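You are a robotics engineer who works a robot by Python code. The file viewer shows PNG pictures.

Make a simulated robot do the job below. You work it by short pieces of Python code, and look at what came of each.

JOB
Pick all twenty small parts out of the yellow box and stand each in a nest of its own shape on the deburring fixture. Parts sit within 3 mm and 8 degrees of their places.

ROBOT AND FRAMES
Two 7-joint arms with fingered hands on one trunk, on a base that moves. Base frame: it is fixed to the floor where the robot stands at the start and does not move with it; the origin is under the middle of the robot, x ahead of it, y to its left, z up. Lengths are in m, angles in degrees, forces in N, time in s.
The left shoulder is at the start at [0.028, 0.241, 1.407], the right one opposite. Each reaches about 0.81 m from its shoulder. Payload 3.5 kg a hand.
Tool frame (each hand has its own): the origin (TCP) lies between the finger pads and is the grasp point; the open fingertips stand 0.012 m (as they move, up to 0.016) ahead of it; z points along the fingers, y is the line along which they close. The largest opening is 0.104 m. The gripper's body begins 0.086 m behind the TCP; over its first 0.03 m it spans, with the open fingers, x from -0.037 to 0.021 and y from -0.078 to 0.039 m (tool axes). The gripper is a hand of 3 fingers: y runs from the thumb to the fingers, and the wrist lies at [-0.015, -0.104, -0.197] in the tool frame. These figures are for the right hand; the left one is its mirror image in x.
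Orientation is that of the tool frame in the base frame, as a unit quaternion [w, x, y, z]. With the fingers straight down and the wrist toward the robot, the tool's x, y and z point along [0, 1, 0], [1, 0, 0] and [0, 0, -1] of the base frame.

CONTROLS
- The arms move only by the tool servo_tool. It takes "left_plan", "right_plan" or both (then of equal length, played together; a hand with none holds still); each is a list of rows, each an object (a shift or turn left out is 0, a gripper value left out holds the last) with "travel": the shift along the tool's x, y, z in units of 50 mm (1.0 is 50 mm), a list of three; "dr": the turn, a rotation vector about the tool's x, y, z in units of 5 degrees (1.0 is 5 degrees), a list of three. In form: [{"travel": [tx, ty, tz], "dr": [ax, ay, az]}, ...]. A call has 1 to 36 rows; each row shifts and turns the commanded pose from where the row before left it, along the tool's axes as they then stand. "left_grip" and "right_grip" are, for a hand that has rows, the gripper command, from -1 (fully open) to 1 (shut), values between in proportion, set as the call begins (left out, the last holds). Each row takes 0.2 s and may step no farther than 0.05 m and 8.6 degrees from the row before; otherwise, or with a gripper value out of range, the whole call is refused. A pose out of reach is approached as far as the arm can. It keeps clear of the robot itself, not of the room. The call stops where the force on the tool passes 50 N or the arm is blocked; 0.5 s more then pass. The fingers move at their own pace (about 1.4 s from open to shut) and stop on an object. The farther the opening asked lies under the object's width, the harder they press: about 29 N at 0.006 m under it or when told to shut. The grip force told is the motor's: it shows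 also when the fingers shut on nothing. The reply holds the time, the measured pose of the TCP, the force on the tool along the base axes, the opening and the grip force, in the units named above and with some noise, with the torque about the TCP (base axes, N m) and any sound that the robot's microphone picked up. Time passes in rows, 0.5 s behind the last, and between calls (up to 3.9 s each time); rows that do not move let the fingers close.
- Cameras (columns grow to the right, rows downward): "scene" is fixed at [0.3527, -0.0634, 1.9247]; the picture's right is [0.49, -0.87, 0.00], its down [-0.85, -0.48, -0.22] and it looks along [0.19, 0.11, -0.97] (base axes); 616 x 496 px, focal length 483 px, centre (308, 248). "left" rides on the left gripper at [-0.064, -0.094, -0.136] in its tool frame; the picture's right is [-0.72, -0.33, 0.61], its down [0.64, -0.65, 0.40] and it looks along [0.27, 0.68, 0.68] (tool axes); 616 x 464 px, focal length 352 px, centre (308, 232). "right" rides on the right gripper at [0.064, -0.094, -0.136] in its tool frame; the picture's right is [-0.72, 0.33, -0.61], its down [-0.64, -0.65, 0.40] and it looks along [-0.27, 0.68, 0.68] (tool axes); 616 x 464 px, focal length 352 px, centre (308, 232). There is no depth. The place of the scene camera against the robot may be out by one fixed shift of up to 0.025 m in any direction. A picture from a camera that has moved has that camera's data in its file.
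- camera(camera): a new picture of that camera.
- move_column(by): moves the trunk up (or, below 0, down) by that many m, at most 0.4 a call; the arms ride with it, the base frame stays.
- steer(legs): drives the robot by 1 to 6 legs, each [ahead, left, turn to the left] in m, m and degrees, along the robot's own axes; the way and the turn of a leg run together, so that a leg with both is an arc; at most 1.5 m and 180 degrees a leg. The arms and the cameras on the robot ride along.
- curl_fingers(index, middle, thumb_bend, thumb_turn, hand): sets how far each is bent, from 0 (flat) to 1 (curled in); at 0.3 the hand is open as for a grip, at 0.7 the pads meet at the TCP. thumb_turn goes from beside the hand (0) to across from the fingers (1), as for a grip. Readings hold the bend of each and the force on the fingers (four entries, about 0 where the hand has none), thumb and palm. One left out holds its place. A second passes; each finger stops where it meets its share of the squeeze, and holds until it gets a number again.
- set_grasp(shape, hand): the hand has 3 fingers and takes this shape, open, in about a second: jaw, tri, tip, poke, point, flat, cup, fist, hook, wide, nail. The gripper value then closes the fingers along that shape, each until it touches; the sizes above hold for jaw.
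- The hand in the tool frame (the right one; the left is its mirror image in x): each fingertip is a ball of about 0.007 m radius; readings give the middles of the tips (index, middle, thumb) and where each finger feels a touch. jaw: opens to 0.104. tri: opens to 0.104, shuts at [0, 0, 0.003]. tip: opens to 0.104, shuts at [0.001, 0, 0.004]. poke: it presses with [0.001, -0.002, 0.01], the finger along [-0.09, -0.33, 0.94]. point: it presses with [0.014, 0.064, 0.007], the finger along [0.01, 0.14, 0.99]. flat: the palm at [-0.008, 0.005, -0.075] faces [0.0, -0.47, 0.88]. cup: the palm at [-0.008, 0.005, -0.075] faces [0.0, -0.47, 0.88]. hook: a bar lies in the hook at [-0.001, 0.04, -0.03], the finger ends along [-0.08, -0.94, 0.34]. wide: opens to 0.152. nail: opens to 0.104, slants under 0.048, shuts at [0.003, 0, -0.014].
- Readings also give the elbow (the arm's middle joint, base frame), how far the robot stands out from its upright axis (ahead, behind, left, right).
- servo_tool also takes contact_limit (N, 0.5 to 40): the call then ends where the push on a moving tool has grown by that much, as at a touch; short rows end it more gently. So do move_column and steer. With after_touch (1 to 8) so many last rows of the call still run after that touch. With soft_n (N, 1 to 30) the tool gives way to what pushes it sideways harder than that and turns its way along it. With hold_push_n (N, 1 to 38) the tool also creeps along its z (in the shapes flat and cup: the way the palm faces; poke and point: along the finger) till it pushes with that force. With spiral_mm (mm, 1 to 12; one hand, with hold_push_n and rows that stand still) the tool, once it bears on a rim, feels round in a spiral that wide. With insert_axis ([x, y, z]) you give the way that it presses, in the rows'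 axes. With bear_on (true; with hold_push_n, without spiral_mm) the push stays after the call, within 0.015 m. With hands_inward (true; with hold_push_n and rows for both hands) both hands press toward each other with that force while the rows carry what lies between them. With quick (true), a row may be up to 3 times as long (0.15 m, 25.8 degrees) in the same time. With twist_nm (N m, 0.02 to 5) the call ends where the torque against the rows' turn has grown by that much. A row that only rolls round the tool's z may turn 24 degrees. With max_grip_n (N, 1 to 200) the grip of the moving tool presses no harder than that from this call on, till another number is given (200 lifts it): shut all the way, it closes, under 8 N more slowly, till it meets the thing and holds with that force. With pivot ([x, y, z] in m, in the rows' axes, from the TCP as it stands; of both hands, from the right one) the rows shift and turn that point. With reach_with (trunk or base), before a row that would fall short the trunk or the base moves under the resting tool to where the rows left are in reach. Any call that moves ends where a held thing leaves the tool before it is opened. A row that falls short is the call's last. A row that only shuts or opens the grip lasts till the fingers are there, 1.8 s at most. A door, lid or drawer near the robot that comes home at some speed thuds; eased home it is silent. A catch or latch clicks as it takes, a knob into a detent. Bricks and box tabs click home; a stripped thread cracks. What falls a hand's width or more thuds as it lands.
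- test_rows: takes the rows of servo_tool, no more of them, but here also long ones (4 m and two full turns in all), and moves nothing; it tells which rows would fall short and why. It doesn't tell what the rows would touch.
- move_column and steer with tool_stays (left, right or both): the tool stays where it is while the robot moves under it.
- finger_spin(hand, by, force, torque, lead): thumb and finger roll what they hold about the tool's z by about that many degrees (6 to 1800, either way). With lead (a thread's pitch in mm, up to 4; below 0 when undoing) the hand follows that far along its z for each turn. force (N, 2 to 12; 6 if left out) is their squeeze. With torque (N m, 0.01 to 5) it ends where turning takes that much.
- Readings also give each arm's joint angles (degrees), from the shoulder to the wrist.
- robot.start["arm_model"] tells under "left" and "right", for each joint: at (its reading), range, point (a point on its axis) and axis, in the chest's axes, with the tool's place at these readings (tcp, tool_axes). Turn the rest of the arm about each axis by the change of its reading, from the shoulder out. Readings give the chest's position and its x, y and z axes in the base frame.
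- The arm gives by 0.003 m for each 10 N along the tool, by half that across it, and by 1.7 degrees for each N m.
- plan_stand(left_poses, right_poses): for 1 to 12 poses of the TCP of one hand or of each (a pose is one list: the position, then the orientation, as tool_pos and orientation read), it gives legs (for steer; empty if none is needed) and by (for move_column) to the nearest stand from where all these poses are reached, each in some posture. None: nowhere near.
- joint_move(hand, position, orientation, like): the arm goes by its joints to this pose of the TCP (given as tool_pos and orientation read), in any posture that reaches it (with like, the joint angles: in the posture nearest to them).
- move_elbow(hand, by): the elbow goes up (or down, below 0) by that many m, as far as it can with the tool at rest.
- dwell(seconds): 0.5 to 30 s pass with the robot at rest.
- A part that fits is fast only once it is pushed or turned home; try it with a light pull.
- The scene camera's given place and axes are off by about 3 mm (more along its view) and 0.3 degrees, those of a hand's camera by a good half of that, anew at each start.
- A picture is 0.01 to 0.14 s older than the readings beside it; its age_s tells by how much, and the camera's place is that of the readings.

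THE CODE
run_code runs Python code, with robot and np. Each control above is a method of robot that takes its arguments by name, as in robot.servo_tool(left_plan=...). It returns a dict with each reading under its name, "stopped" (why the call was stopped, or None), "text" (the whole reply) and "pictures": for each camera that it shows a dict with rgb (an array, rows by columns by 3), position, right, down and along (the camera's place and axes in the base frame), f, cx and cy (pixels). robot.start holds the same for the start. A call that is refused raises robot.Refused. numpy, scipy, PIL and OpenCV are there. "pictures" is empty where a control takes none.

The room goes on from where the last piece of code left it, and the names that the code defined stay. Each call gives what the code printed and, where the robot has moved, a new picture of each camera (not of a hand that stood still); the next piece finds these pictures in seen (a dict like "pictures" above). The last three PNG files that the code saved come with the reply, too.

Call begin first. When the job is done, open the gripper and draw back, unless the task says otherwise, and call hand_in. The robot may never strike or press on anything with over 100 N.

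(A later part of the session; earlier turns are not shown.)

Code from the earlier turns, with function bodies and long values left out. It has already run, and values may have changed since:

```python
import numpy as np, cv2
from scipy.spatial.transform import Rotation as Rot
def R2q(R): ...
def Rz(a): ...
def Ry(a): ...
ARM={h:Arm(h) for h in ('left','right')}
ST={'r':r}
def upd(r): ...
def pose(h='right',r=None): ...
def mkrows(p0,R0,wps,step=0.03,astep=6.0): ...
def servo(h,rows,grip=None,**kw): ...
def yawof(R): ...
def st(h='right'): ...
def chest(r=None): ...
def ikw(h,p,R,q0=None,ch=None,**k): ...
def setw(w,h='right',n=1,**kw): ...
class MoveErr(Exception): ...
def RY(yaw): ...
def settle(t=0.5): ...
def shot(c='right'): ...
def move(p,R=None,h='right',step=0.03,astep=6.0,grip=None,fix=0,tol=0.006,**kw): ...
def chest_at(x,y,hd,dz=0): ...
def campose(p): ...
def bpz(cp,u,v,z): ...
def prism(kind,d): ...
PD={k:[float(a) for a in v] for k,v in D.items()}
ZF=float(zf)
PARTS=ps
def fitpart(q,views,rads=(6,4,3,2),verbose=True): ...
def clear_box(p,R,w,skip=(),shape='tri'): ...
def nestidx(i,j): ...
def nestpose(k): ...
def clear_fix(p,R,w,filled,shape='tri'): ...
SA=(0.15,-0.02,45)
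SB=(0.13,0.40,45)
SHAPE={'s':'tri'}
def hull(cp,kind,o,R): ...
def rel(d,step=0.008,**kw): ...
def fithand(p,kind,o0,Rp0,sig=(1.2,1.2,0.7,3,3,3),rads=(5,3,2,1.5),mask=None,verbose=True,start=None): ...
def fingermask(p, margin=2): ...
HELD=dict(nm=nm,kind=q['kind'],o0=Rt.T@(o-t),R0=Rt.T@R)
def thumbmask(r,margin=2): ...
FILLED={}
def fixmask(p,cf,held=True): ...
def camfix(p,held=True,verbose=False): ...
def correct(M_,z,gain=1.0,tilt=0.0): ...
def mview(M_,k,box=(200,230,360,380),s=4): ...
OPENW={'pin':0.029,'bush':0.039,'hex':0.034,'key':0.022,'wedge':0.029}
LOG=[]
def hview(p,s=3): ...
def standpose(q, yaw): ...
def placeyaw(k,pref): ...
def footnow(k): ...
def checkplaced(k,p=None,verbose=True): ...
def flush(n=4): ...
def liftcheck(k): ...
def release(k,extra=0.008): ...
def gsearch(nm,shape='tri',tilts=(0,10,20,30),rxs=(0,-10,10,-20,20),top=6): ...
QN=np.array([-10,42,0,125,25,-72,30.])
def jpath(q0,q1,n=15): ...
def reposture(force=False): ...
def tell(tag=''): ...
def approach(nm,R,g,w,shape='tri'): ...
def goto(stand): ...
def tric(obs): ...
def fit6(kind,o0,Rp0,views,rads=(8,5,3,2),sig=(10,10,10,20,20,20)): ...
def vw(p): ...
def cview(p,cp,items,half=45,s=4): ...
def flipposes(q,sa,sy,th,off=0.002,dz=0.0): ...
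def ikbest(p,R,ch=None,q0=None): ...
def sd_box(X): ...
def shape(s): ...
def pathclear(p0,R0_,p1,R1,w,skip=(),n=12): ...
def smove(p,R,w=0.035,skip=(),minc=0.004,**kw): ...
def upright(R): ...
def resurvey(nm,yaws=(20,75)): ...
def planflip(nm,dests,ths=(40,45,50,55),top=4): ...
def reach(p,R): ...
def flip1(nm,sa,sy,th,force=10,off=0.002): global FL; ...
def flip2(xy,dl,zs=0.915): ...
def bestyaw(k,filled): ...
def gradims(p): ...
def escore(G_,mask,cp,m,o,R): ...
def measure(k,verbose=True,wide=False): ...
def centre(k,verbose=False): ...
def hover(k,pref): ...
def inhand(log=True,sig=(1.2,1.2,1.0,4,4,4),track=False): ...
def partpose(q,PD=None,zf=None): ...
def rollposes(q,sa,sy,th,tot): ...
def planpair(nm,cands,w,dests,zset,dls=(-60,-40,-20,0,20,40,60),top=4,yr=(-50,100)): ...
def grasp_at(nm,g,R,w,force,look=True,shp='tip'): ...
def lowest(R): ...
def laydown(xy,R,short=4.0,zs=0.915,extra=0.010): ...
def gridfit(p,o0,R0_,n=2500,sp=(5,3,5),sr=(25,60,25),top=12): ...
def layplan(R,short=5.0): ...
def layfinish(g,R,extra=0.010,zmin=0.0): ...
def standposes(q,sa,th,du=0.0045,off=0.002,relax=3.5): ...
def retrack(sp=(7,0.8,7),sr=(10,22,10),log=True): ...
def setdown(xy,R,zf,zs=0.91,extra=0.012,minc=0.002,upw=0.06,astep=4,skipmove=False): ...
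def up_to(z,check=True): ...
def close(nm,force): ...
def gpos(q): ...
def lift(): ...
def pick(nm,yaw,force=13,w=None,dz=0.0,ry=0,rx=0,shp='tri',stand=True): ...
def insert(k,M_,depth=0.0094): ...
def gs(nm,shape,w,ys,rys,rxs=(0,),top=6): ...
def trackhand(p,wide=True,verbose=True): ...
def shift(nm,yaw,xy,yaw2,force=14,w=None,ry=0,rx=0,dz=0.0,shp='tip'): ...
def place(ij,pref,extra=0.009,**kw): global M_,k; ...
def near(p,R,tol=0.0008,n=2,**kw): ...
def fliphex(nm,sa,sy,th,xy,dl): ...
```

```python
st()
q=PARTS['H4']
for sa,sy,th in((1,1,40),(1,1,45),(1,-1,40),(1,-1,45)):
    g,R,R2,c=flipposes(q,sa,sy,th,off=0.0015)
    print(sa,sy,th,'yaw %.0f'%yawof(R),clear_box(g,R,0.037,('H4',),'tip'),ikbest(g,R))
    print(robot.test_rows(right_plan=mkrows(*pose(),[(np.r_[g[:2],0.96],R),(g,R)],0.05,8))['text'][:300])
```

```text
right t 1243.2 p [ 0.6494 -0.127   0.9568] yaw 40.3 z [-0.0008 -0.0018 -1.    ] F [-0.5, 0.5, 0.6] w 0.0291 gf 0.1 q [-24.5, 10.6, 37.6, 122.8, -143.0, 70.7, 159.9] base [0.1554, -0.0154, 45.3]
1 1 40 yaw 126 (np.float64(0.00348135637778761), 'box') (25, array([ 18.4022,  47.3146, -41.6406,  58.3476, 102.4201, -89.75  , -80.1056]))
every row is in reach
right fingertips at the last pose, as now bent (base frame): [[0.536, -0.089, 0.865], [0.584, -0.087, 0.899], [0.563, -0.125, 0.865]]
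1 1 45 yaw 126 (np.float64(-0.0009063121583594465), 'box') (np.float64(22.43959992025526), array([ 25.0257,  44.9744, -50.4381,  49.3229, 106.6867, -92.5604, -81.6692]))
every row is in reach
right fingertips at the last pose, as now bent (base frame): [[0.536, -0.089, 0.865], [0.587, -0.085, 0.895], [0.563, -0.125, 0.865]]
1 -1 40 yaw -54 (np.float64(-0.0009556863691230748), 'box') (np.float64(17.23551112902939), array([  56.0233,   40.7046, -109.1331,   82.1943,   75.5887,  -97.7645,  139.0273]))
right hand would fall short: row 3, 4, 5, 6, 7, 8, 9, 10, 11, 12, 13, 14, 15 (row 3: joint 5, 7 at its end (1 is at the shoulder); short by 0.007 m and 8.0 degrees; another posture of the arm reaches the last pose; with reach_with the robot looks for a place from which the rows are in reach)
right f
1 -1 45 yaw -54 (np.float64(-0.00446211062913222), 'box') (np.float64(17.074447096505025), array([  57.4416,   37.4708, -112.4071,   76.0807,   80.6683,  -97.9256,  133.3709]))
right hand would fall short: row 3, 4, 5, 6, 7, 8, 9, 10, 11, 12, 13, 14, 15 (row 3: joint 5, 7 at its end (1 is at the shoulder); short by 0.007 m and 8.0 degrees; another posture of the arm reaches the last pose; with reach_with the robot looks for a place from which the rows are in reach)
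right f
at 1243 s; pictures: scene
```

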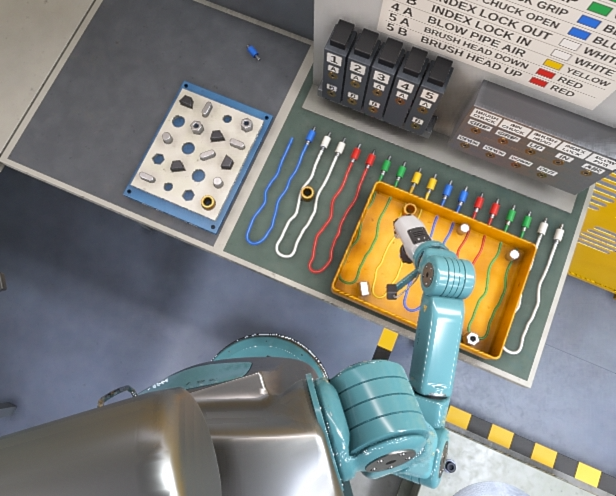

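```python
def jgo(q1,do=True):
    q0=np.array(ST['r']['right_joint angles']);q1=np.array(q1,float);pc,Rc=chest();worst=(1,'')
    for t in np.linspace(0,1,20):
        p,R,_,_=ARM['right'].fk(q0+(q1-q0)*t);worst=min(worst,clear_box(pc+Rc@p,Rc@R,0.03,(),SHAPE['s']),clear_fix(pc+Rc@p,Rc@R,0.03,FILLED,SHAPE['s']))
    J=jpath(q0,q1);print('joint path',J.min(0),J.max(0),worst)
    if worst[0]<0.06:raise MoveErr('joint path too near')
    if do:
        r=upd(robot.joint_move(hand='right',position=(pc+Rc@p).tolist(),orientation=R2q(Rc@R),like=q1.tolist()));print(r['right_joint angles'])
        if r['stopped']:raise MoveErr(r['stopped'])
move([0.62,-0.10,1.04],RY(45));q0=np.array(ST['r']['right_joint angles']);print(q0)
qa=q0.copy();qa[5]=35;qa[3]=125;jgo(qa)
qa=np.array(ST['r']['right_joint angles']);qa[5]=8;jgo(qa)
qb=np.array(ST['r']['right_joint angles']);qb[4]+=180;qb[6]-=180;qb[5]=-15;jgo(qb)
qb=np.array(ST['r']['right_joint angles']);qb[5]=-45;jgo(qb)
q1,e=ikw('right',[0.65,-0.08,1.04],RY(45),QN);jgo(q1);st()
```

```text
[ -21.4   12.4   39.7  139.  -140.4   88.6  165.9]
joint path [ 0.62   -0.1009  1.0412] [ 0.7658 -0.0824  1.1001] (np.float64(0.09621477991362508), 'box')
[-22.5, 13.9, 38.9, 125.2, -142.2, 34.2, 169.1]
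joint path [ 0.766  -0.1002  1.101 ] [ 0.7882 -0.0922  1.1995] (np.float64(0.1023853604538017), 'box')
[-50.2, 51.3, 27.0, 125.1, -71.3, -41.0, 122.3]
joint path [ 0.6404 -0.1174  1.0297] [ 0.7931 -0.0122  1.2002] (np.float64(0.07370212675731781), 'box')
[-48.1, 48.2, 27.2, 125.2, 103.5, -18.1, -54.1]
joint path [ 0.5478 -0.0396  1.0399] [ 0.6402 -0.0147  1.0799] (np.float64(0.11543273384518385), 'box')
[-47.5, 46.7, 27.7, 125.1, 103.1, -46.6, -54.2]
joint path [ 0.5477 -0.08    1.0245] [ 0.65   -0.0402  1.0405] (np.float64(0.10715085653893486), 'box')
[-32.2, 40.4, 28.6, 133.7, 42.8, -69.3, 11.6]
right t 1255.8 p [ 0.6503 -0.0815  1.0398] yaw 45.2 z [ 0.0011 -0.0026 -1.    ] F [0.5, -0.2, -0.2] w 0.0291 gf 0.1 q [-32.2, 40.4, 28.6, 133.7, 42.8, -69.3, 11.6] base [0.1554, -0.0158, 45.3]
at 1256 s; pictures: scene, right
```

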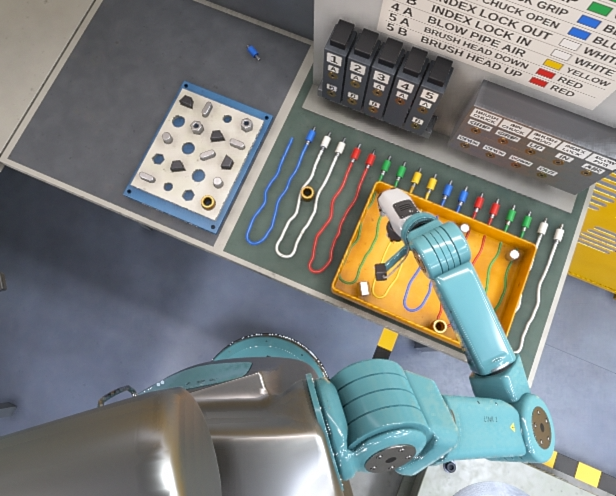

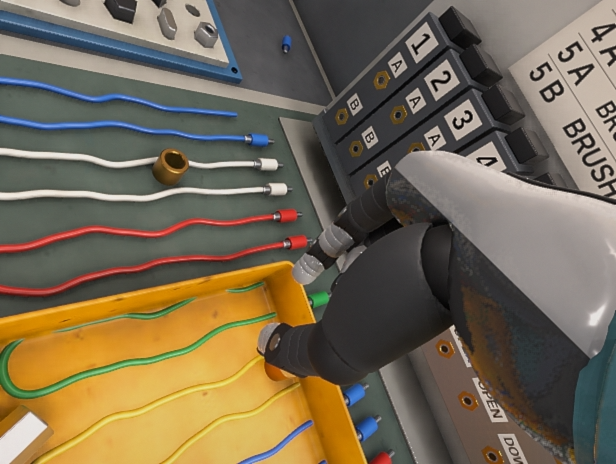

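```python
try:
    move([0.62,-0.12,0.96],RY(60));resurvey('H4',(40,90))
    g,R,R2,c=flipposes(PARTS['H4'],1,1,39,off=0.0015,dz=0.0002)
    R3=Rz(-112)@R2;print(clear_box(np.array([0.66,-0.26,0.868]),R3,0.04,('H4',),'tip'),ikbest(np.array([0.66,-0.26,0.868]),R3))
    grasp_at('H4',g,R,0.036,9);up_to(0.885)
    smove([0.62,-0.19,0.89],RY(70),step=0.015,astep=5,minc=0.002)
    setdown(np.array([0.66,-0.26]),R3,ZF,zs=0.888,astep=5,extra=0.014);resurvey('H4',(15,65))
finally:flush()
```

```text
fitpart d [-0.33  0.17 -1.31] n 132 med 0.36
H4 {'kind': 'hex', 'xy': array([ 0.5477, -0.1076]), 'ang': np.float64(34.27495023785688), 'lying': True}
(np.float64(-0.01676546481559823), 'box') (25, array([-26.6115,  30.3202,  -5.844 ,  99.6258, -36.6486, -78.6221,  45.6029]))
grasp H4 yaw 124 clear 4.7 box
fitpart d [ 0.37 -0.54 -0.53] n 43 med 0.33
err [ 0.  -0.1  0.5] q [13.1, 45.0, -29.8, 60.8, 95.3, -93.0, -78.6]
grip t 1279.5 w 0.0198 gf 9.1 [7.7, 0.0, 0.0, 0.1, 8.3, 0.0] tips [[-0.4, 18.3, 3.9], [-8.2, -3.0, -58.3], [-0.1, -18.6, 2.9]] touch [[0.7, 13.6, 2.7], None, [1.1, -13.1, 2.1]]
retrack score 13.5 moved [ 1.9  0.7 -1.6] [-5.8 -4.2 -6. ] w 0.0198 [7.8, 0.0, 0.1, 0.1, 8.0, 0.0]
STOPPED: stopped in row 7 (right hand): the held thing left the tool; the commanded pose is now the measured one
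Traceback (most recent call last):
  File "code88", line 8, in <module>
    setdown(np.array([0.66,-0.26]),R3,ZF,zs=0.888,astep=5,extra=0.014);resurvey('H4',(15,65))
    ~~~~~~~^^^^^^^^^^^^^^^^^^^^^^^^^^^^^^^^^^^^^^^^^^^^^^^^^^^^^^^^^^^
  File "code73", line 18, in setdown
    smove(np.r_[xy,zs]-R@HELD['o'],R,w,step=0.012,astep=astep,minc=minc);retrack()
    ~~~~~^^^^^^^^^^^^^^^^^^^^^^^^^^^^^^^^^^^^^^^^^^^^^^^^^^^^^^^^^^^^^^^
  File "code59", line 11, in smove
    return move(p,R,**kw)
  File "code14", line 13, in move
    raise MoveErr(r['stopped'])
MoveErr: stopped in row 7 (right hand): the held thing left the tool; the commanded pose is now the measured one
at 1286 s; pictures: scene, right, log.png
```

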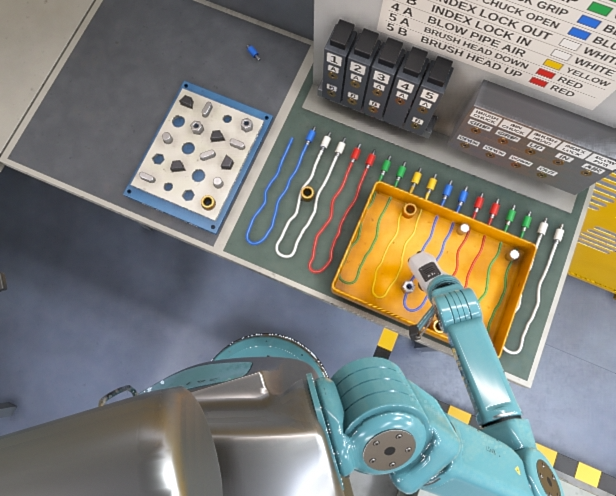

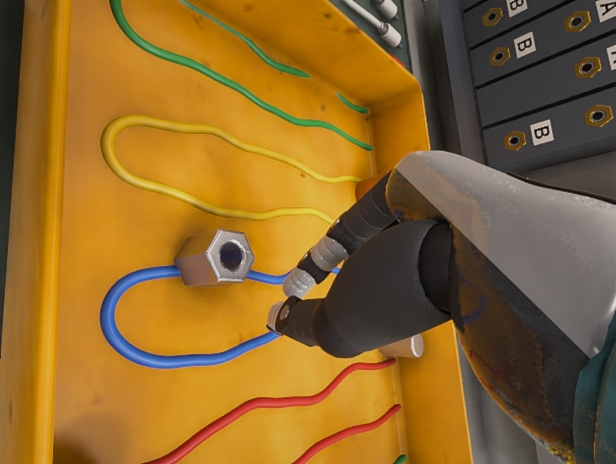

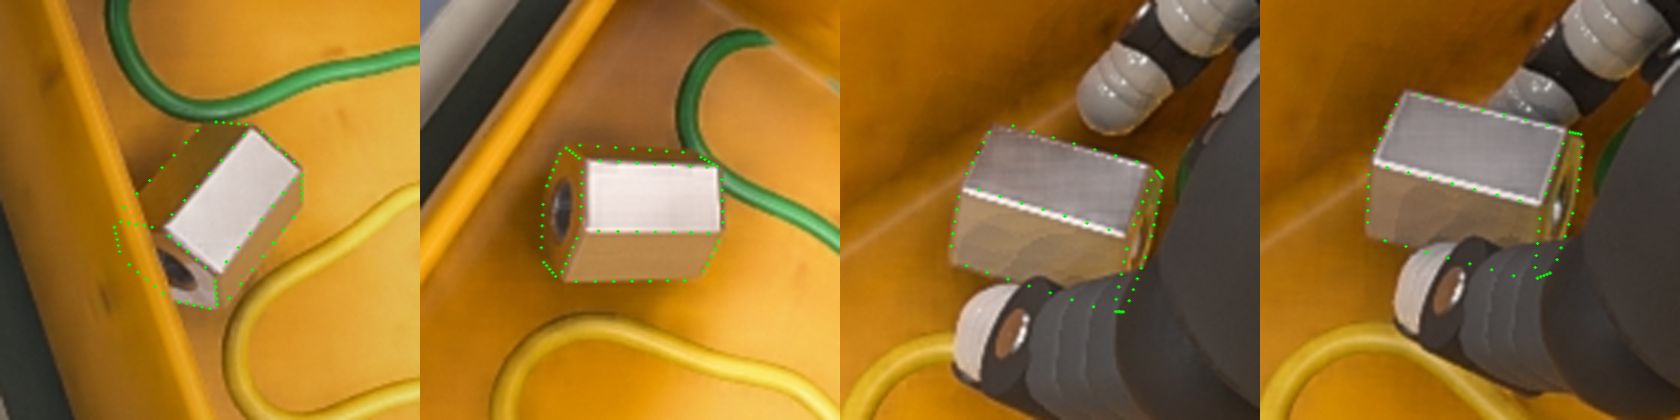

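```python
def locate(nm,kind,xy,yaws=(30,80)):
    vs=[];ps=[]
    for y in yaws:
        smove(np.r_[xy,0.945]+RY(y)@[-0.03,0.0,0],RY(y));p=shot();ps.append(p);vs.append(vw(p))
    m=prism(kind,PD[kind]);Gs=[gradims(p) for p in ps];C=[]
    for dx in np.arange(-5,5.1,1):
        for dy in np.arange(-5,5.1,1):
            for a in (range(0,60,6) if kind=='hex' else (0,)):
                q=dict(kind=kind,xy=xy+np.array([dx,dy])*1e-3,ang=float(a),lying=False);C.append((sum(escore(G_,v[1],v[2],m,*partpose(q)) for G_,v in zip(Gs,vs)),q))
    PARTS[nm]=q=fitpart(max(C,key=lambda c:c[0])[1],vs,rads=(4,3,2));print(nm,q)
    for p,v in zip(ps,vs):LOG.append(cview(p,v[2],[(kind,*partpose(q))],70,3))
try:
    p=shot();xy=bpz(campose(p),231,256,ZF+0.030)[:2];print(xy);HELD.clear()
    rel([0,0,0.06],step=0.02);setw(0.033,n=3)
    locate('H4','hex',xy)
    y=(PARTS['H4']['ang']+30-30)%60+30;print(y)
    pick('H4',y,force=15,shp='tip');place((3,0),81,extra=0.008)
    reposture();goto(SA)
finally:flush()
gs('H1','tip',0.031,[67.5,7.5,127.5,-52.5],range(-45,46,5),(-8,-4,0,4,8),top=8)
gs('B4','tri',0.037,range(76,110,4),range(0,21,5),top=3)
gs('B1','tri',0.037,range(86,120,4),range(-20,1,5),top=3)
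gs('P1','tri',0.025,range(86,120,4),range(-30,1,5),top=3)
gs('P1','tip',0.027,range(86,120,4),range(-30,1,5),top=3)
gs('P3','tip',0.027,range(30,70,4),range(-45,1,5),(-5,0,5),top=4)
```

```text
[ 0.5979 -0.1914]
fitpart d [-0.42 -0.7  -0.38] n 120 med 0.41
H4 {'kind': 'hex', 'xy': array([ 0.5975, -0.1911]), 'ang': np.float64(-0.3796299212645117), 'lying': False}
89.62037007873549
approach H4 yaw 90 clear 12.5 box
fitpart d [-0.05  0.03  0.39] n 48 med 0.20
at grasp, err mm [-0.8 -0.3 -0.1] open 0.0356
grip t 1307.0 w 0.0221 gf 14.9 [12.4, 0.0, 0.1, 0.0, 12.5, 0.0] tips [[-0.3, 17.1, 2.2], [-8.2, -3.2, -58.3], [-0.5, -16.6, 2.1]] touch [[-0.1, 12.3, 2.8], None, [0.4, -11.2, 3.7]]
track score 12.3 o [-1.3  0.4  8.7] rot since pick [ 0.6  2.3 -0.2] w 0.022 [13.0, 0.1, 0.0, 0.0, 13.1, 0.0]
place (3, 0) yaw 80.6 clear 5.6 (3, 1)
foot mm [ 0.9  0.4 46.8] yaw -0.1 tilt [0.9 0.2] | cam corr [ 0.3 -0.5  0.8] o [-1.5  1.5  8.9] score 10.9 [13.3, 0.1, 0.1, 0.1, 13.2, 0.1]
foot mm [-0.1 -0.  26.5] yaw 0.0 tilt [ 0.8 -0. ] | cam corr [1.1 0.2 0.9] o [-1.5  1.3  8.9] score 10.2 [13.3, 0.1, 0.0, 0.0, 13.3, 0.1]
centred after 4 [ 0.05 -0.08  5.4 ] yaw -0.2 tilt [-0.6 -0.4] o [-1.   0.8  8.6] score 11.6 [13.1, 0.0, 0.1, 0.1, 13.2, 0.0]
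  foot [ 0.4 -0.  -3.1] F [ 0.2 -0.1 -0.8] [13.2, 0.1, 0.0, 0.0, 13.2, 0.0]
  foot [ 0.5 -0.2 -6. ] F [-0.3 -0.1 -1. ] [13.0, 0.1, 0.0, 0.0, 13.0, 0.0]
  open 0.0338 [0.1, 0.0, 0.0, 0.0, 0.0, 0.1] None
placed (3, 0) hex offset mm,deg [ 0.3 -0.2 -1.1 -3.3] n 35 med 0.50
H1 tip (68, 35, 8, 4.2, 'box') ik 25 [-34.  50.  23.  47. 111. -86. -85.]
H1 tip (68, 30, 8, 3.9, 'box') ik 25 [-39.  45.  32.  57. 105. -83. -83.]
H1 tip (68, 25, 8, 3.7, 'box') ik 25 [-41.  39.  39.  65.  98. -81. -81.]
H1 tip (68, 20, 0, 2.3, 'box') ik 25 [-41.  33.  48.  66.  98. -82. -87.]
H1 tip (68, 20, 4, 2.9, 'box') ik 25 [-41.  33.  48.  69.  93. -82. -83.]
H1 tip (68, 20, 8, 3.5, 'box') ik 24 [-42.  33.  46.  72.  91. -81. -80.]
H1 tip (68, 25, 4, 3.0, 'box') ik 25 [-41.  39.  40.  62. 102. -82. -84.]
H1 tip (68, 30, 4, 3.1, 'box') ik 25 [-39.  44.  33.  54. 108. -84. -86.]
B4 tri (88, 5, 0, 5.7, 'box') ik 25 [-41.  22.  46.  92.  84. -79. -93.]
B4 tri (88, 15, 0, 6.0, 'box') ik 24 [-42.  33.  38.  83.  92. -80. -88.]
B4 tri (88, 10, 0, 5.8, 'box') ik 25 [-41.  27.  43.  88.  87. -80. -90.]
B1 tri (98, 0, 0, 6.8, 'box') ik 25 [  7.  54. -12.  59. 101. -62. -91.]
B1 tri (102, 0, 0, 9.1, 'box') ik 25 [ 10.  53. -13.  56. 101. -65. -95.]
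B1 tri (106, 0, 0, 6.6, 'box') ik 25 [ 13.  53. -15.  53. 100. -68. -99.]
P1 tri (106, -30, 0, 5.1, 'box') ik 25 [-20.  72. -24.  61.  -7.  41.  15.]
P1 tri (110, -15, 0, 4.5, 'box') ik 25 [  -5.   55.    6.   46.  109.  -70. -130.]
P1 tri (106, -25, 0, 4.8, 'box') ik 25 [  0.  77. -54.  58.   4.  43.  15.]
P1 tip (98, -10, 0, 6.1, 'box') ik 25 [  -9.   56.    6.   51.  110.  -63. -115.]
P1 tip (102, -10, 0, 7.1, 'box') ik 25 [  -6.   57.    4.   48.  110.  -67. -119.]
P1 tip (94, -15, 0, 7.3, 'box') ik 25 [ -19.   55.   12.   60.  111.  -54. -113.]
P3 tip (50, -30, 0, 6.6, 'box') ik 25 [  7.  86. -85.  79. -65. -35. 140.]
P3 tip (50, -35, 0, 7.5, 'box') ik 25 [ -1.  85. -76.  81. -58. -39. 129.]
P3 tip (46, -40, 0, 6.2, 'box') ik 25 [-41.  37.  27.  84.  11. -13.  -6.]
P3 tip (50, -40, 0, 8.0, 'box') ik 23 [-43.  40.  25.  82.  17.  -8. -11.]
at 1349 s; pictures: scene, right, log.png
```

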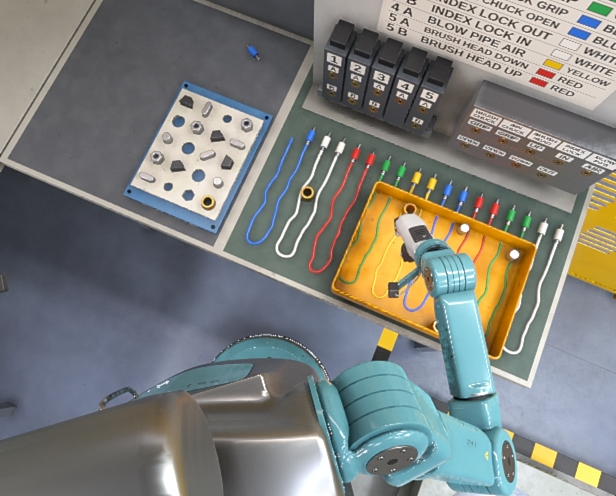

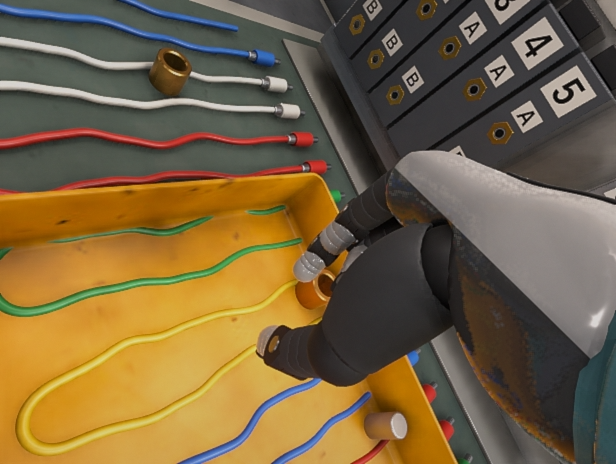

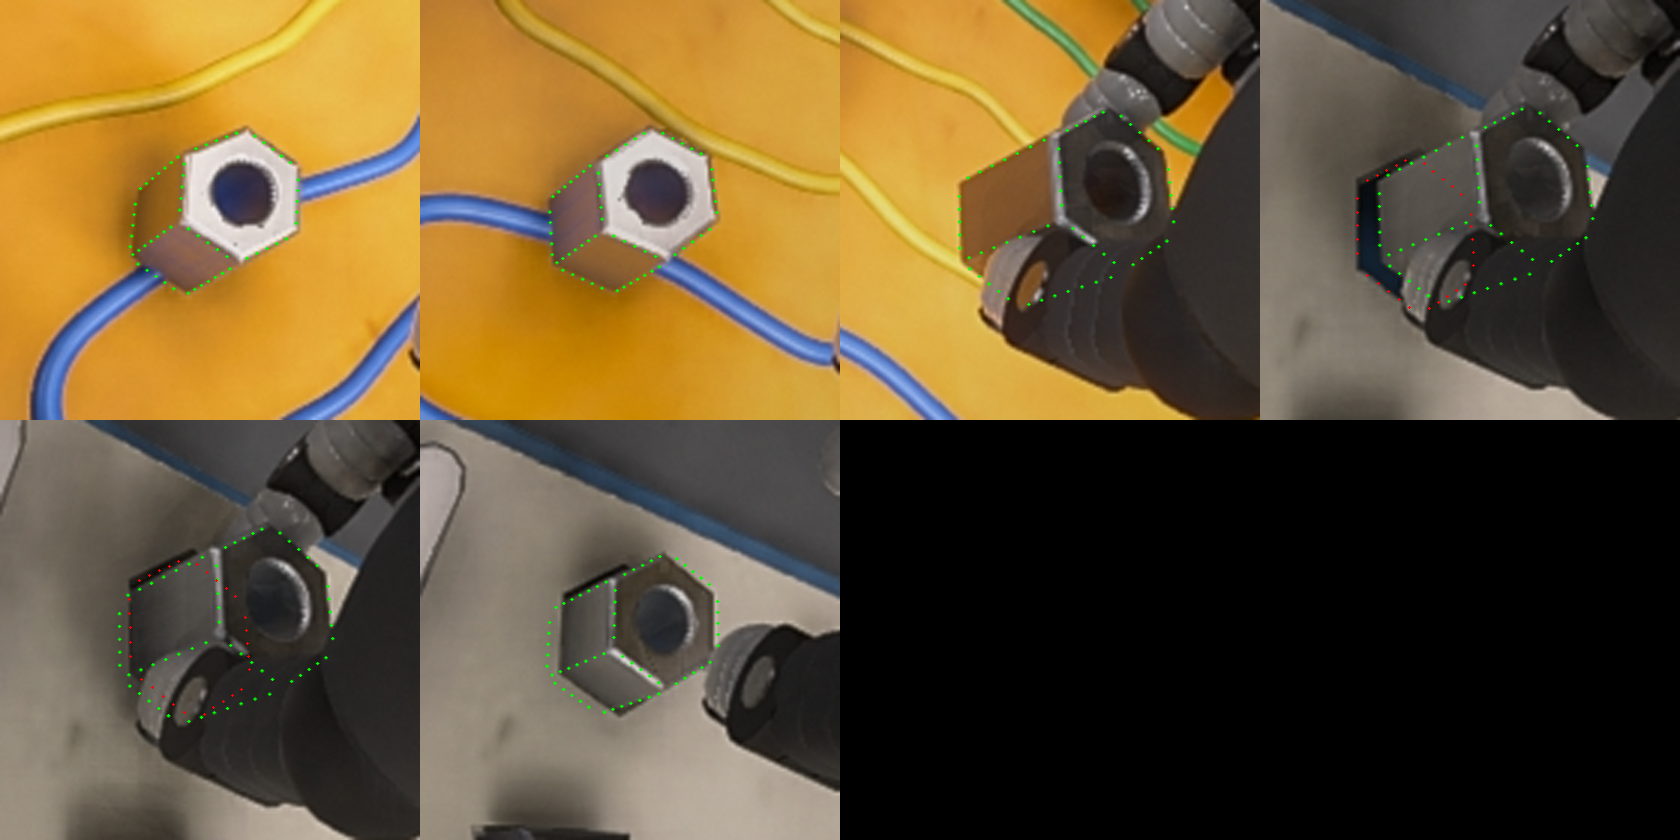

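```python
try:
    resurvey('H1',(30,75))
    y=PARTS['H1']['ang']-30+2
    R=RY(36)@Ry(22);on,Rn=nestpose(nestidx(4,2));print('at nest',clear_fix(on+[0,0,0.006]-R@[0,0,0.0038],R,0.032,FILLED,'tip'))
    pick('H1',y,force=15,shp='tip',ry=22,rx=3,w=0.031);place((4,2),36,extra=0.008)
    reposture();goto(SA)
finally:flush()
```

```text
fitpart d [ 0.2  -0.31  0.74] n 88 med 0.53
H1 {'kind': 'hex', 'xy': array([ 0.5634, -0.3588]), 'ang': np.float64(98.26261267575377), 'lying': False}
at nest (np.float64(0.01811007005105134), '(4, 3)')
approach H1 yaw 71 clear 4.0 box
fitpart d [-0.5   0.1  -2.52] n 29 med 0.24
at grasp, err mm [ 0.3 -0.9  0.2] open 0.0336
grip t 1369.4 w 0.0215 gf 15.2 [13.5, 0.0, 0.1, 0.1, 13.4, 0.0] tips [[1.5, 16.3, 3.6], [-7.9, -2.0, -58.2], [0.0, -18.1, 3.3]] touch [[1.5, 11.9, 3.8], None, [-0.4, -11.9, 2.6]]
track score 12.4 o [-1.3 -0.2  9.5] rot since pick [1.  1.8 0.1] w 0.0215 [13.4, 0.0, 0.0, 0.0, 13.4, 0.1]
place (4, 2) yaw 38.2 clear 16.8 (4, 3)
foot mm [ 0.9 -1.9 44.5] yaw 0.9 tilt [-0.7  2.8] | cam corr [ 0.3 -0.3 -0.5] o [-1.  -0.   9.9] score 12.4 [13.8, 0.0, 0.0, 0.1, 13.8, 0.0]
foot mm [ 0.3 -0.4 27.5] yaw -0.2 tilt [-0.9  2.8] | cam corr [ 0.6 -0.2 -0. ] o [-1.2 -0.2  9.7] score 11.4 [14.1, 0.0, 0.0, 0.0, 13.9, 0.0]
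centred after 2 [-0.03 -0.15  5.32] yaw 0.3 tilt [ 1.  -1.7] o [-1.5 -0.2  9.4] score 11.9 [13.9, 0.1, 0.0, 0.0, 13.9, 0.0]
  foot [-0.2  0.2 -2.8] F [ 0.7  0.6 -0.4] [14.5, 0.1, 0.0, 0.0, 13.6, 0.0]
  foot [-0.2 -0.1 -6.9] F [ 0.3  0.2 -0.6] [14.1, 0.0, 0.0, 0.0, 13.8, 0.0]
  open 0.0299 [0.0, 0.0, 0.0, 0.1, 0.0, 0.0] None
placed (4, 2) hex offset mm,deg [ 0.  -0.9 -0.9 -1.7] n 22 med 0.59
at 1408 s; pictures: scene, right, left, log.png
```

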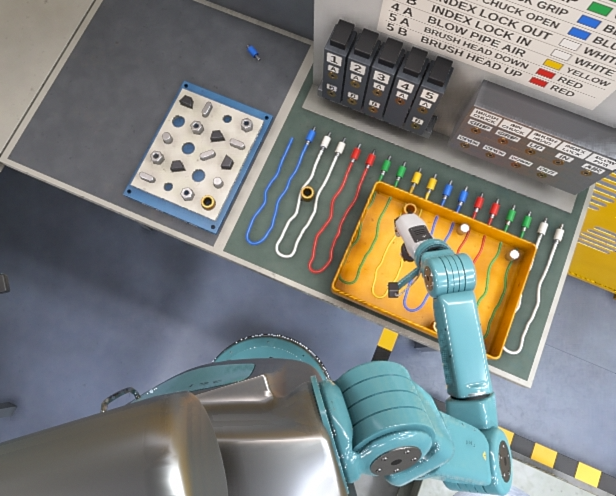

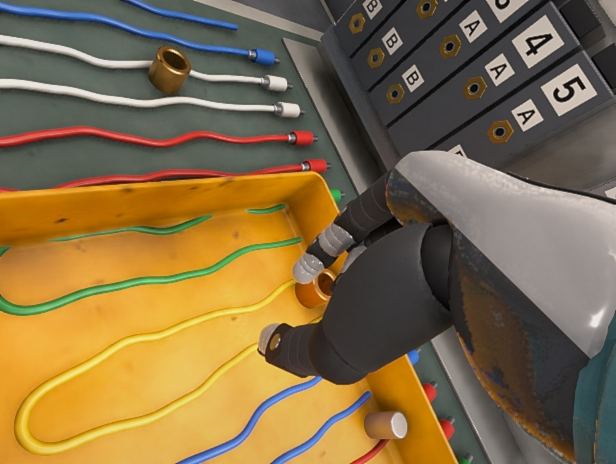

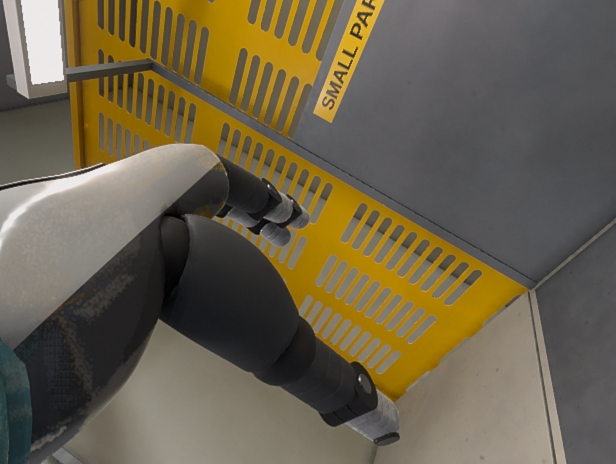

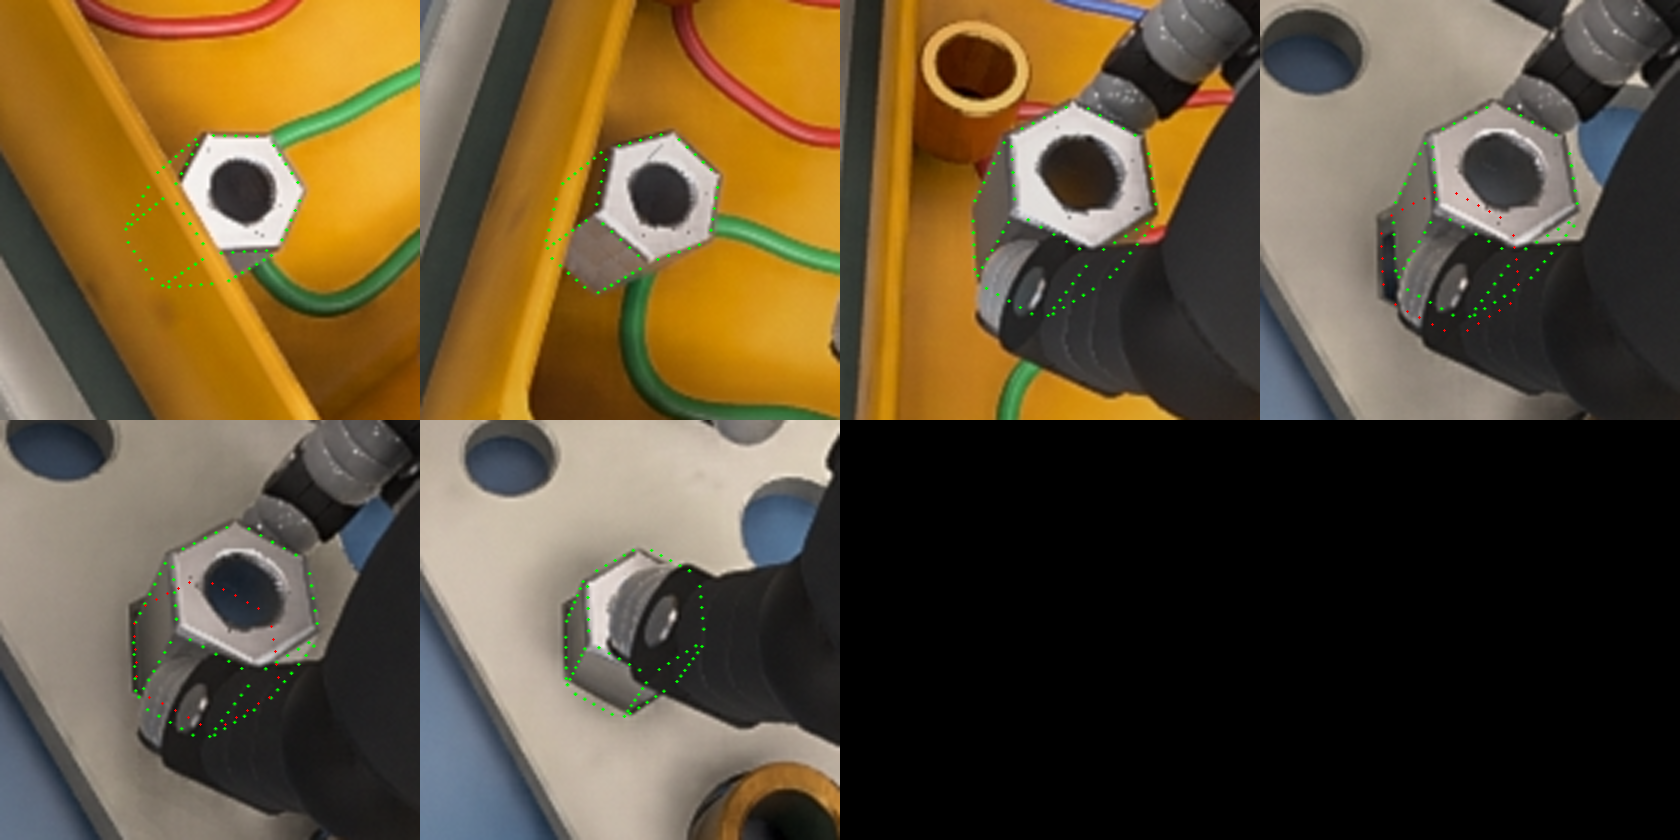

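```python
print(PARTS); print(FILLED)
p=robot.camera(camera='scene')
from PIL import Image
Image.fromarray(p['pictures']['scene']['rgb']).resize((1232,992)).save('sc.png')
```

```text
{'B1': {'kind': 'bush', 'xy': array([ 0.7567, -0.1152]), 'ang': np.float64(-3.913396093126594), 'lying': False}, 'B4': {'kind': 'bush', 'xy': array([ 0.5533, -0.2869]), 'ang': np.float64(-12.760260269778977), 'lying': False}, 'P1': {'kind': 'pin', 'xy': array([ 0.7751, -0.2404]), 'ang': np.float64(-1.8571963307109338), 'lying': False}, 'P3': {'kind': 'pin', 'xy': array([ 0.7738, -0.3615]), 'ang': np.float64(-3.9515900975423994), 'lying': False}, 'B3': {'kind': 'bush', 'xy': array([0.6793, 0.1084]), 'ang': np.float64(104.5330242329774), 'lying': False, 'zf': 0.8495}}
{8: 'P4', 7: 'K2', 1: 'K3', 11: 'W2', 15: 'P2', 19: 'B2', 3: 'H2', 0: 'W3', 10: 'K1', 16: 'K4', 6: 'W1', 13: 'W4', 5: 'H3', 12: 'H4', 18: 'H1'}
at 1408 s; pictures: sc.png
```

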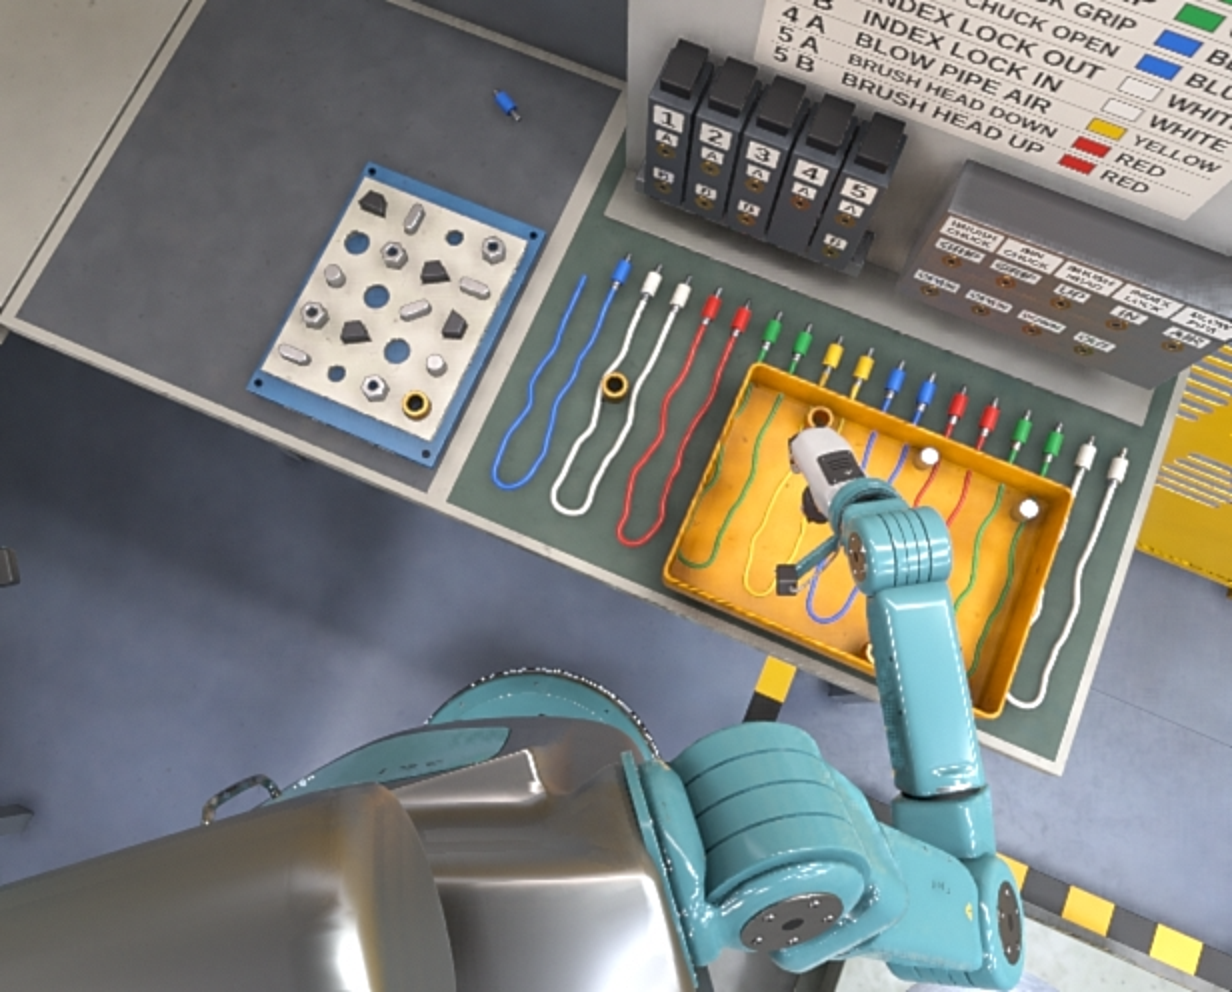

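```python
try:
    pick('B1',102,force=14,w=0.037,ry=0,shp='tri')
finally:
    flush()
```

```text
approach B1 yaw 102 clear 9.1 box
fitpart d [ 0.72  0.55 -0.  ] n 48 med 0.29
at grasp, err mm [ 0.4 -0.7  0.6] open 0.0354
grip t 1424.1 w 0.0215 gf 13.6 [7.5, 6.8, 0.0, 0.0, 13.6, 0.0] tips [[8.5, 17.6, 3.5], [-10.1, 17.8, 4.2], [-0.6, -19.5, 2.3]] touch [[6.5, 13.7, 4.2], [-8.6, 14.1, 4.8], [-0.6, -14.0, 3.1]]
track score 9.9 o [ 0.   0.5 10.4] rot since pick [-0.7 -2.   0. ] w 0.0212 [8.5, 9.0, 0.1, 0.0, 14.6, 0.0]
at 1429 s; pictures: scene, right, log.png
```

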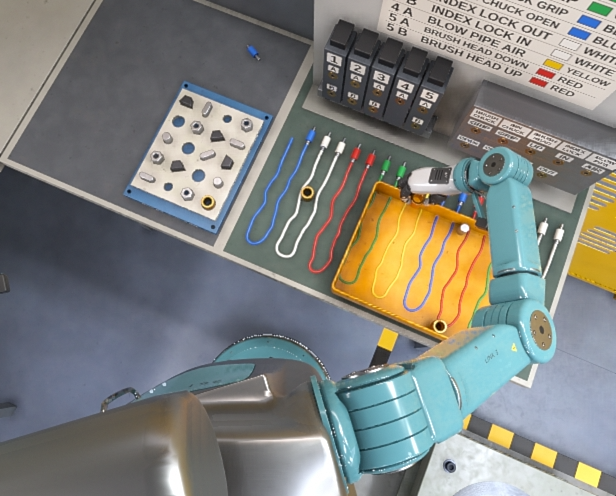

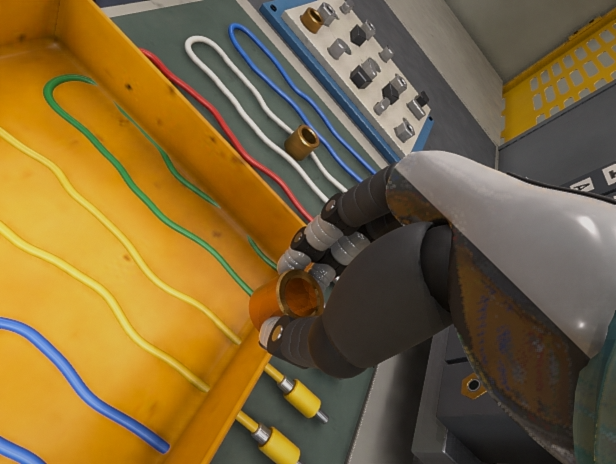

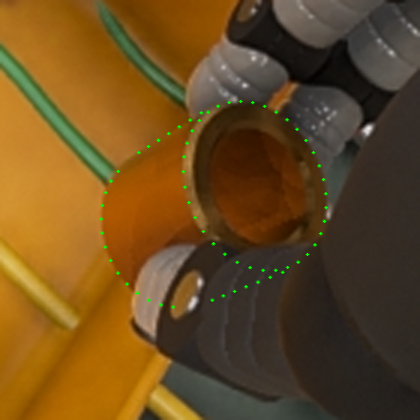

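```python
try:
    place((1,0),61,extra=0.008)
finally:
    flush()
```

```text
place (1, 0) yaw 61.0 clear 8.6 (0, 0)
foot mm [-0.3 -0.1 48. ] yaw 0.0 tilt [-0.  0.] | cam corr [0.3 0.1 0.3] o [ 0.5  0.  10.6] score 11.5 [8.2, 8.1, 0.0, 0.0, 13.4, 0.0]
foot mm [ 0.1  0.3 26.1] yaw 0.0 tilt [3.7 0.2] | cam corr [0.4 0.2 0.5] o [ 0.3  0.3 10.9] score 12.0 [8.2, 8.0, 0.1, 0.0, 13.4, 0.0]
centred after 3 [-0.22  0.11  5.6 ] yaw 0.0 tilt [ 1.5 -0.4] o [ 0.3  0.4 11.1] score 11.0 [8.3, 8.1, 0.0, 0.0, 13.4, 0.0]
  foot [-0.1  0.3 -3.4] F [ 0.2 -0.1 -0.8] [8.3, 8.1, 0.0, 0.0, 13.3, 0.0]
  foot [-0.3  0.9 -7.8] F [-0.2 -0.5 -0.8] [8.3, 8.0, 0.1, 0.0, 13.4, 0.1]
  open 0.0284 [0.1, 0.0, 0.1, 0.0, 0.1, 0.0] None
placed (1, 0) bush offset mm,deg [ 0.   0.7 -1.3 -0. ] n 35 med 0.46
at 1459 s; pictures: scene, right, left, log.png
```

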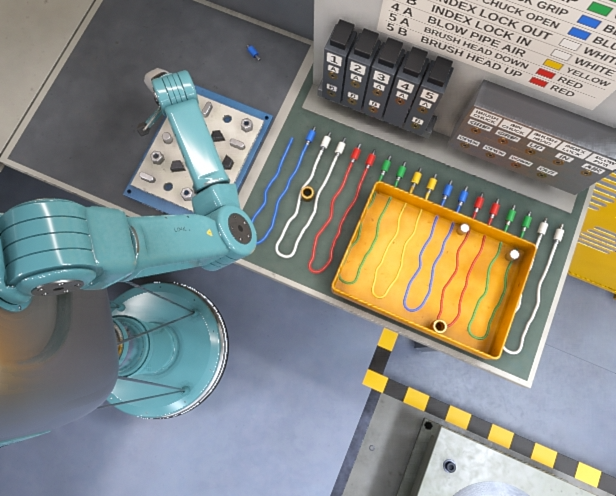

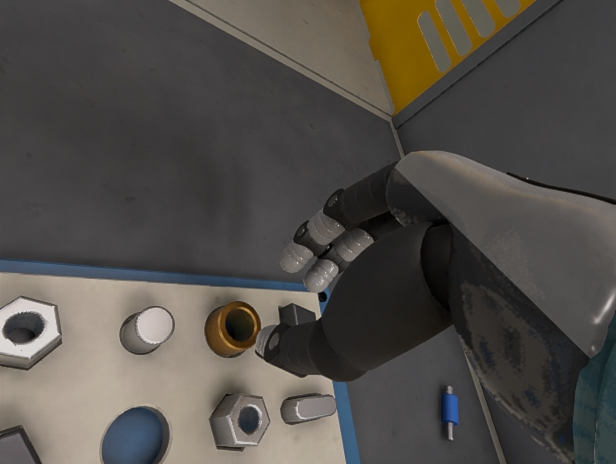

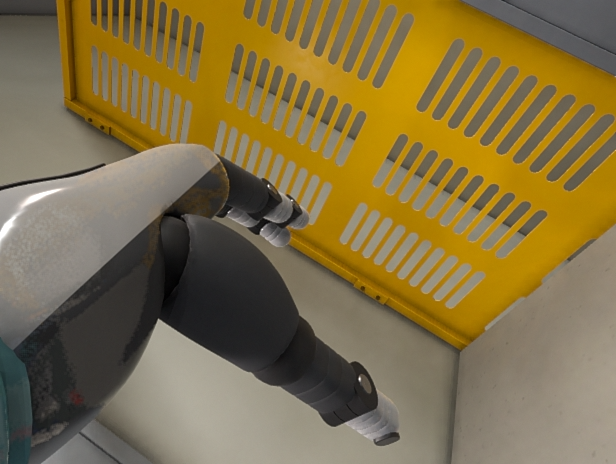

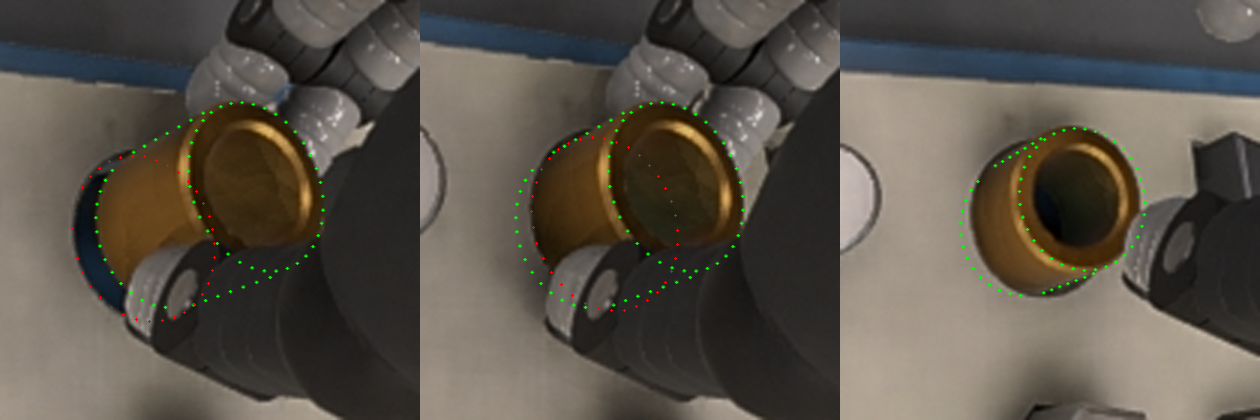

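```python
print(ST['r']['right_joint angles'], ST['r']['robot x, y, heading'])
q=PARTS['B3']
for y in (-20,0,20,40,60,80):
    R=RY(y);g=gpos(q)
    print(y,ikbest(g,R,chest_at(*SB,0.047)))
```

```text
[1.4, 33.4, -0.4, 100.0, 40.6, -60.5, -10.9] [0.1325, 0.3964, 45.4]
-20 (25, array([-34.0534,  21.1553,  35.6024, 101.692 ,   9.0958, -52.9569,  48.6534]))
0 (25, array([-36.9557,  22.1908,  39.3167,  98.2821,  28.9267, -42.2738,  18.4365]))
20 (25, array([-35.4668,  22.9725,  44.2876,  92.0312,  54.9695, -42.8467, -21.6734]))
40 (25, array([-35.7935,  29.3769,  43.7479,  83.5205,  76.9253, -47.9357, -52.4173]))
60 (25, array([-36.7067,  39.5618,  37.4763,  73.3865,  95.9476, -53.5947, -77.4424]))
80 (25, array([-33.9834,  50.1842,  26.5987,  62.2658, 110.2125, -61.3553, -99.5084]))
at 1459 s; pictures: none, as the robot has not moved
```

```python
try:
    p0,R0_=pose(); print(p0)
    move([p0[0],p0[1],0.965],R0_)
    pick('B3',25,force=14,w=0.037,shp='tri',stand=False)
finally:
    flush()
```

```text
[0.6861 0.463  0.945 ]
approach B3 yaw 25 clear 12.2 box
fitpart d [-0.98  0.86  0.  ] n 47 med 0.61
at grasp, err mm [ 0.5 -0.4  0.5] open 0.0352
grip t 1479.4 w 0.0211 gf 11.8 [6.5, 5.2, 0.0, 0.0, 11.0, 0.1] tips [[8.9, 18.0, 3.8], [-9.1, 19.3, 3.7], [-0.6, -19.2, 2.8]] touch [[7.3, 13.1, 3.7], [-7.1, 15.0, 4.1], [0.1, -13.4, 3.3]]
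track score 11.6 o [-0.2  0.3 11.2] rot since pick [1.7 0.3 0. ] w 0.0203 [8.1, 7.3, 0.0, 0.1, 13.7, 0.0]
at 1484 s; pictures: scene, right, log.png
```

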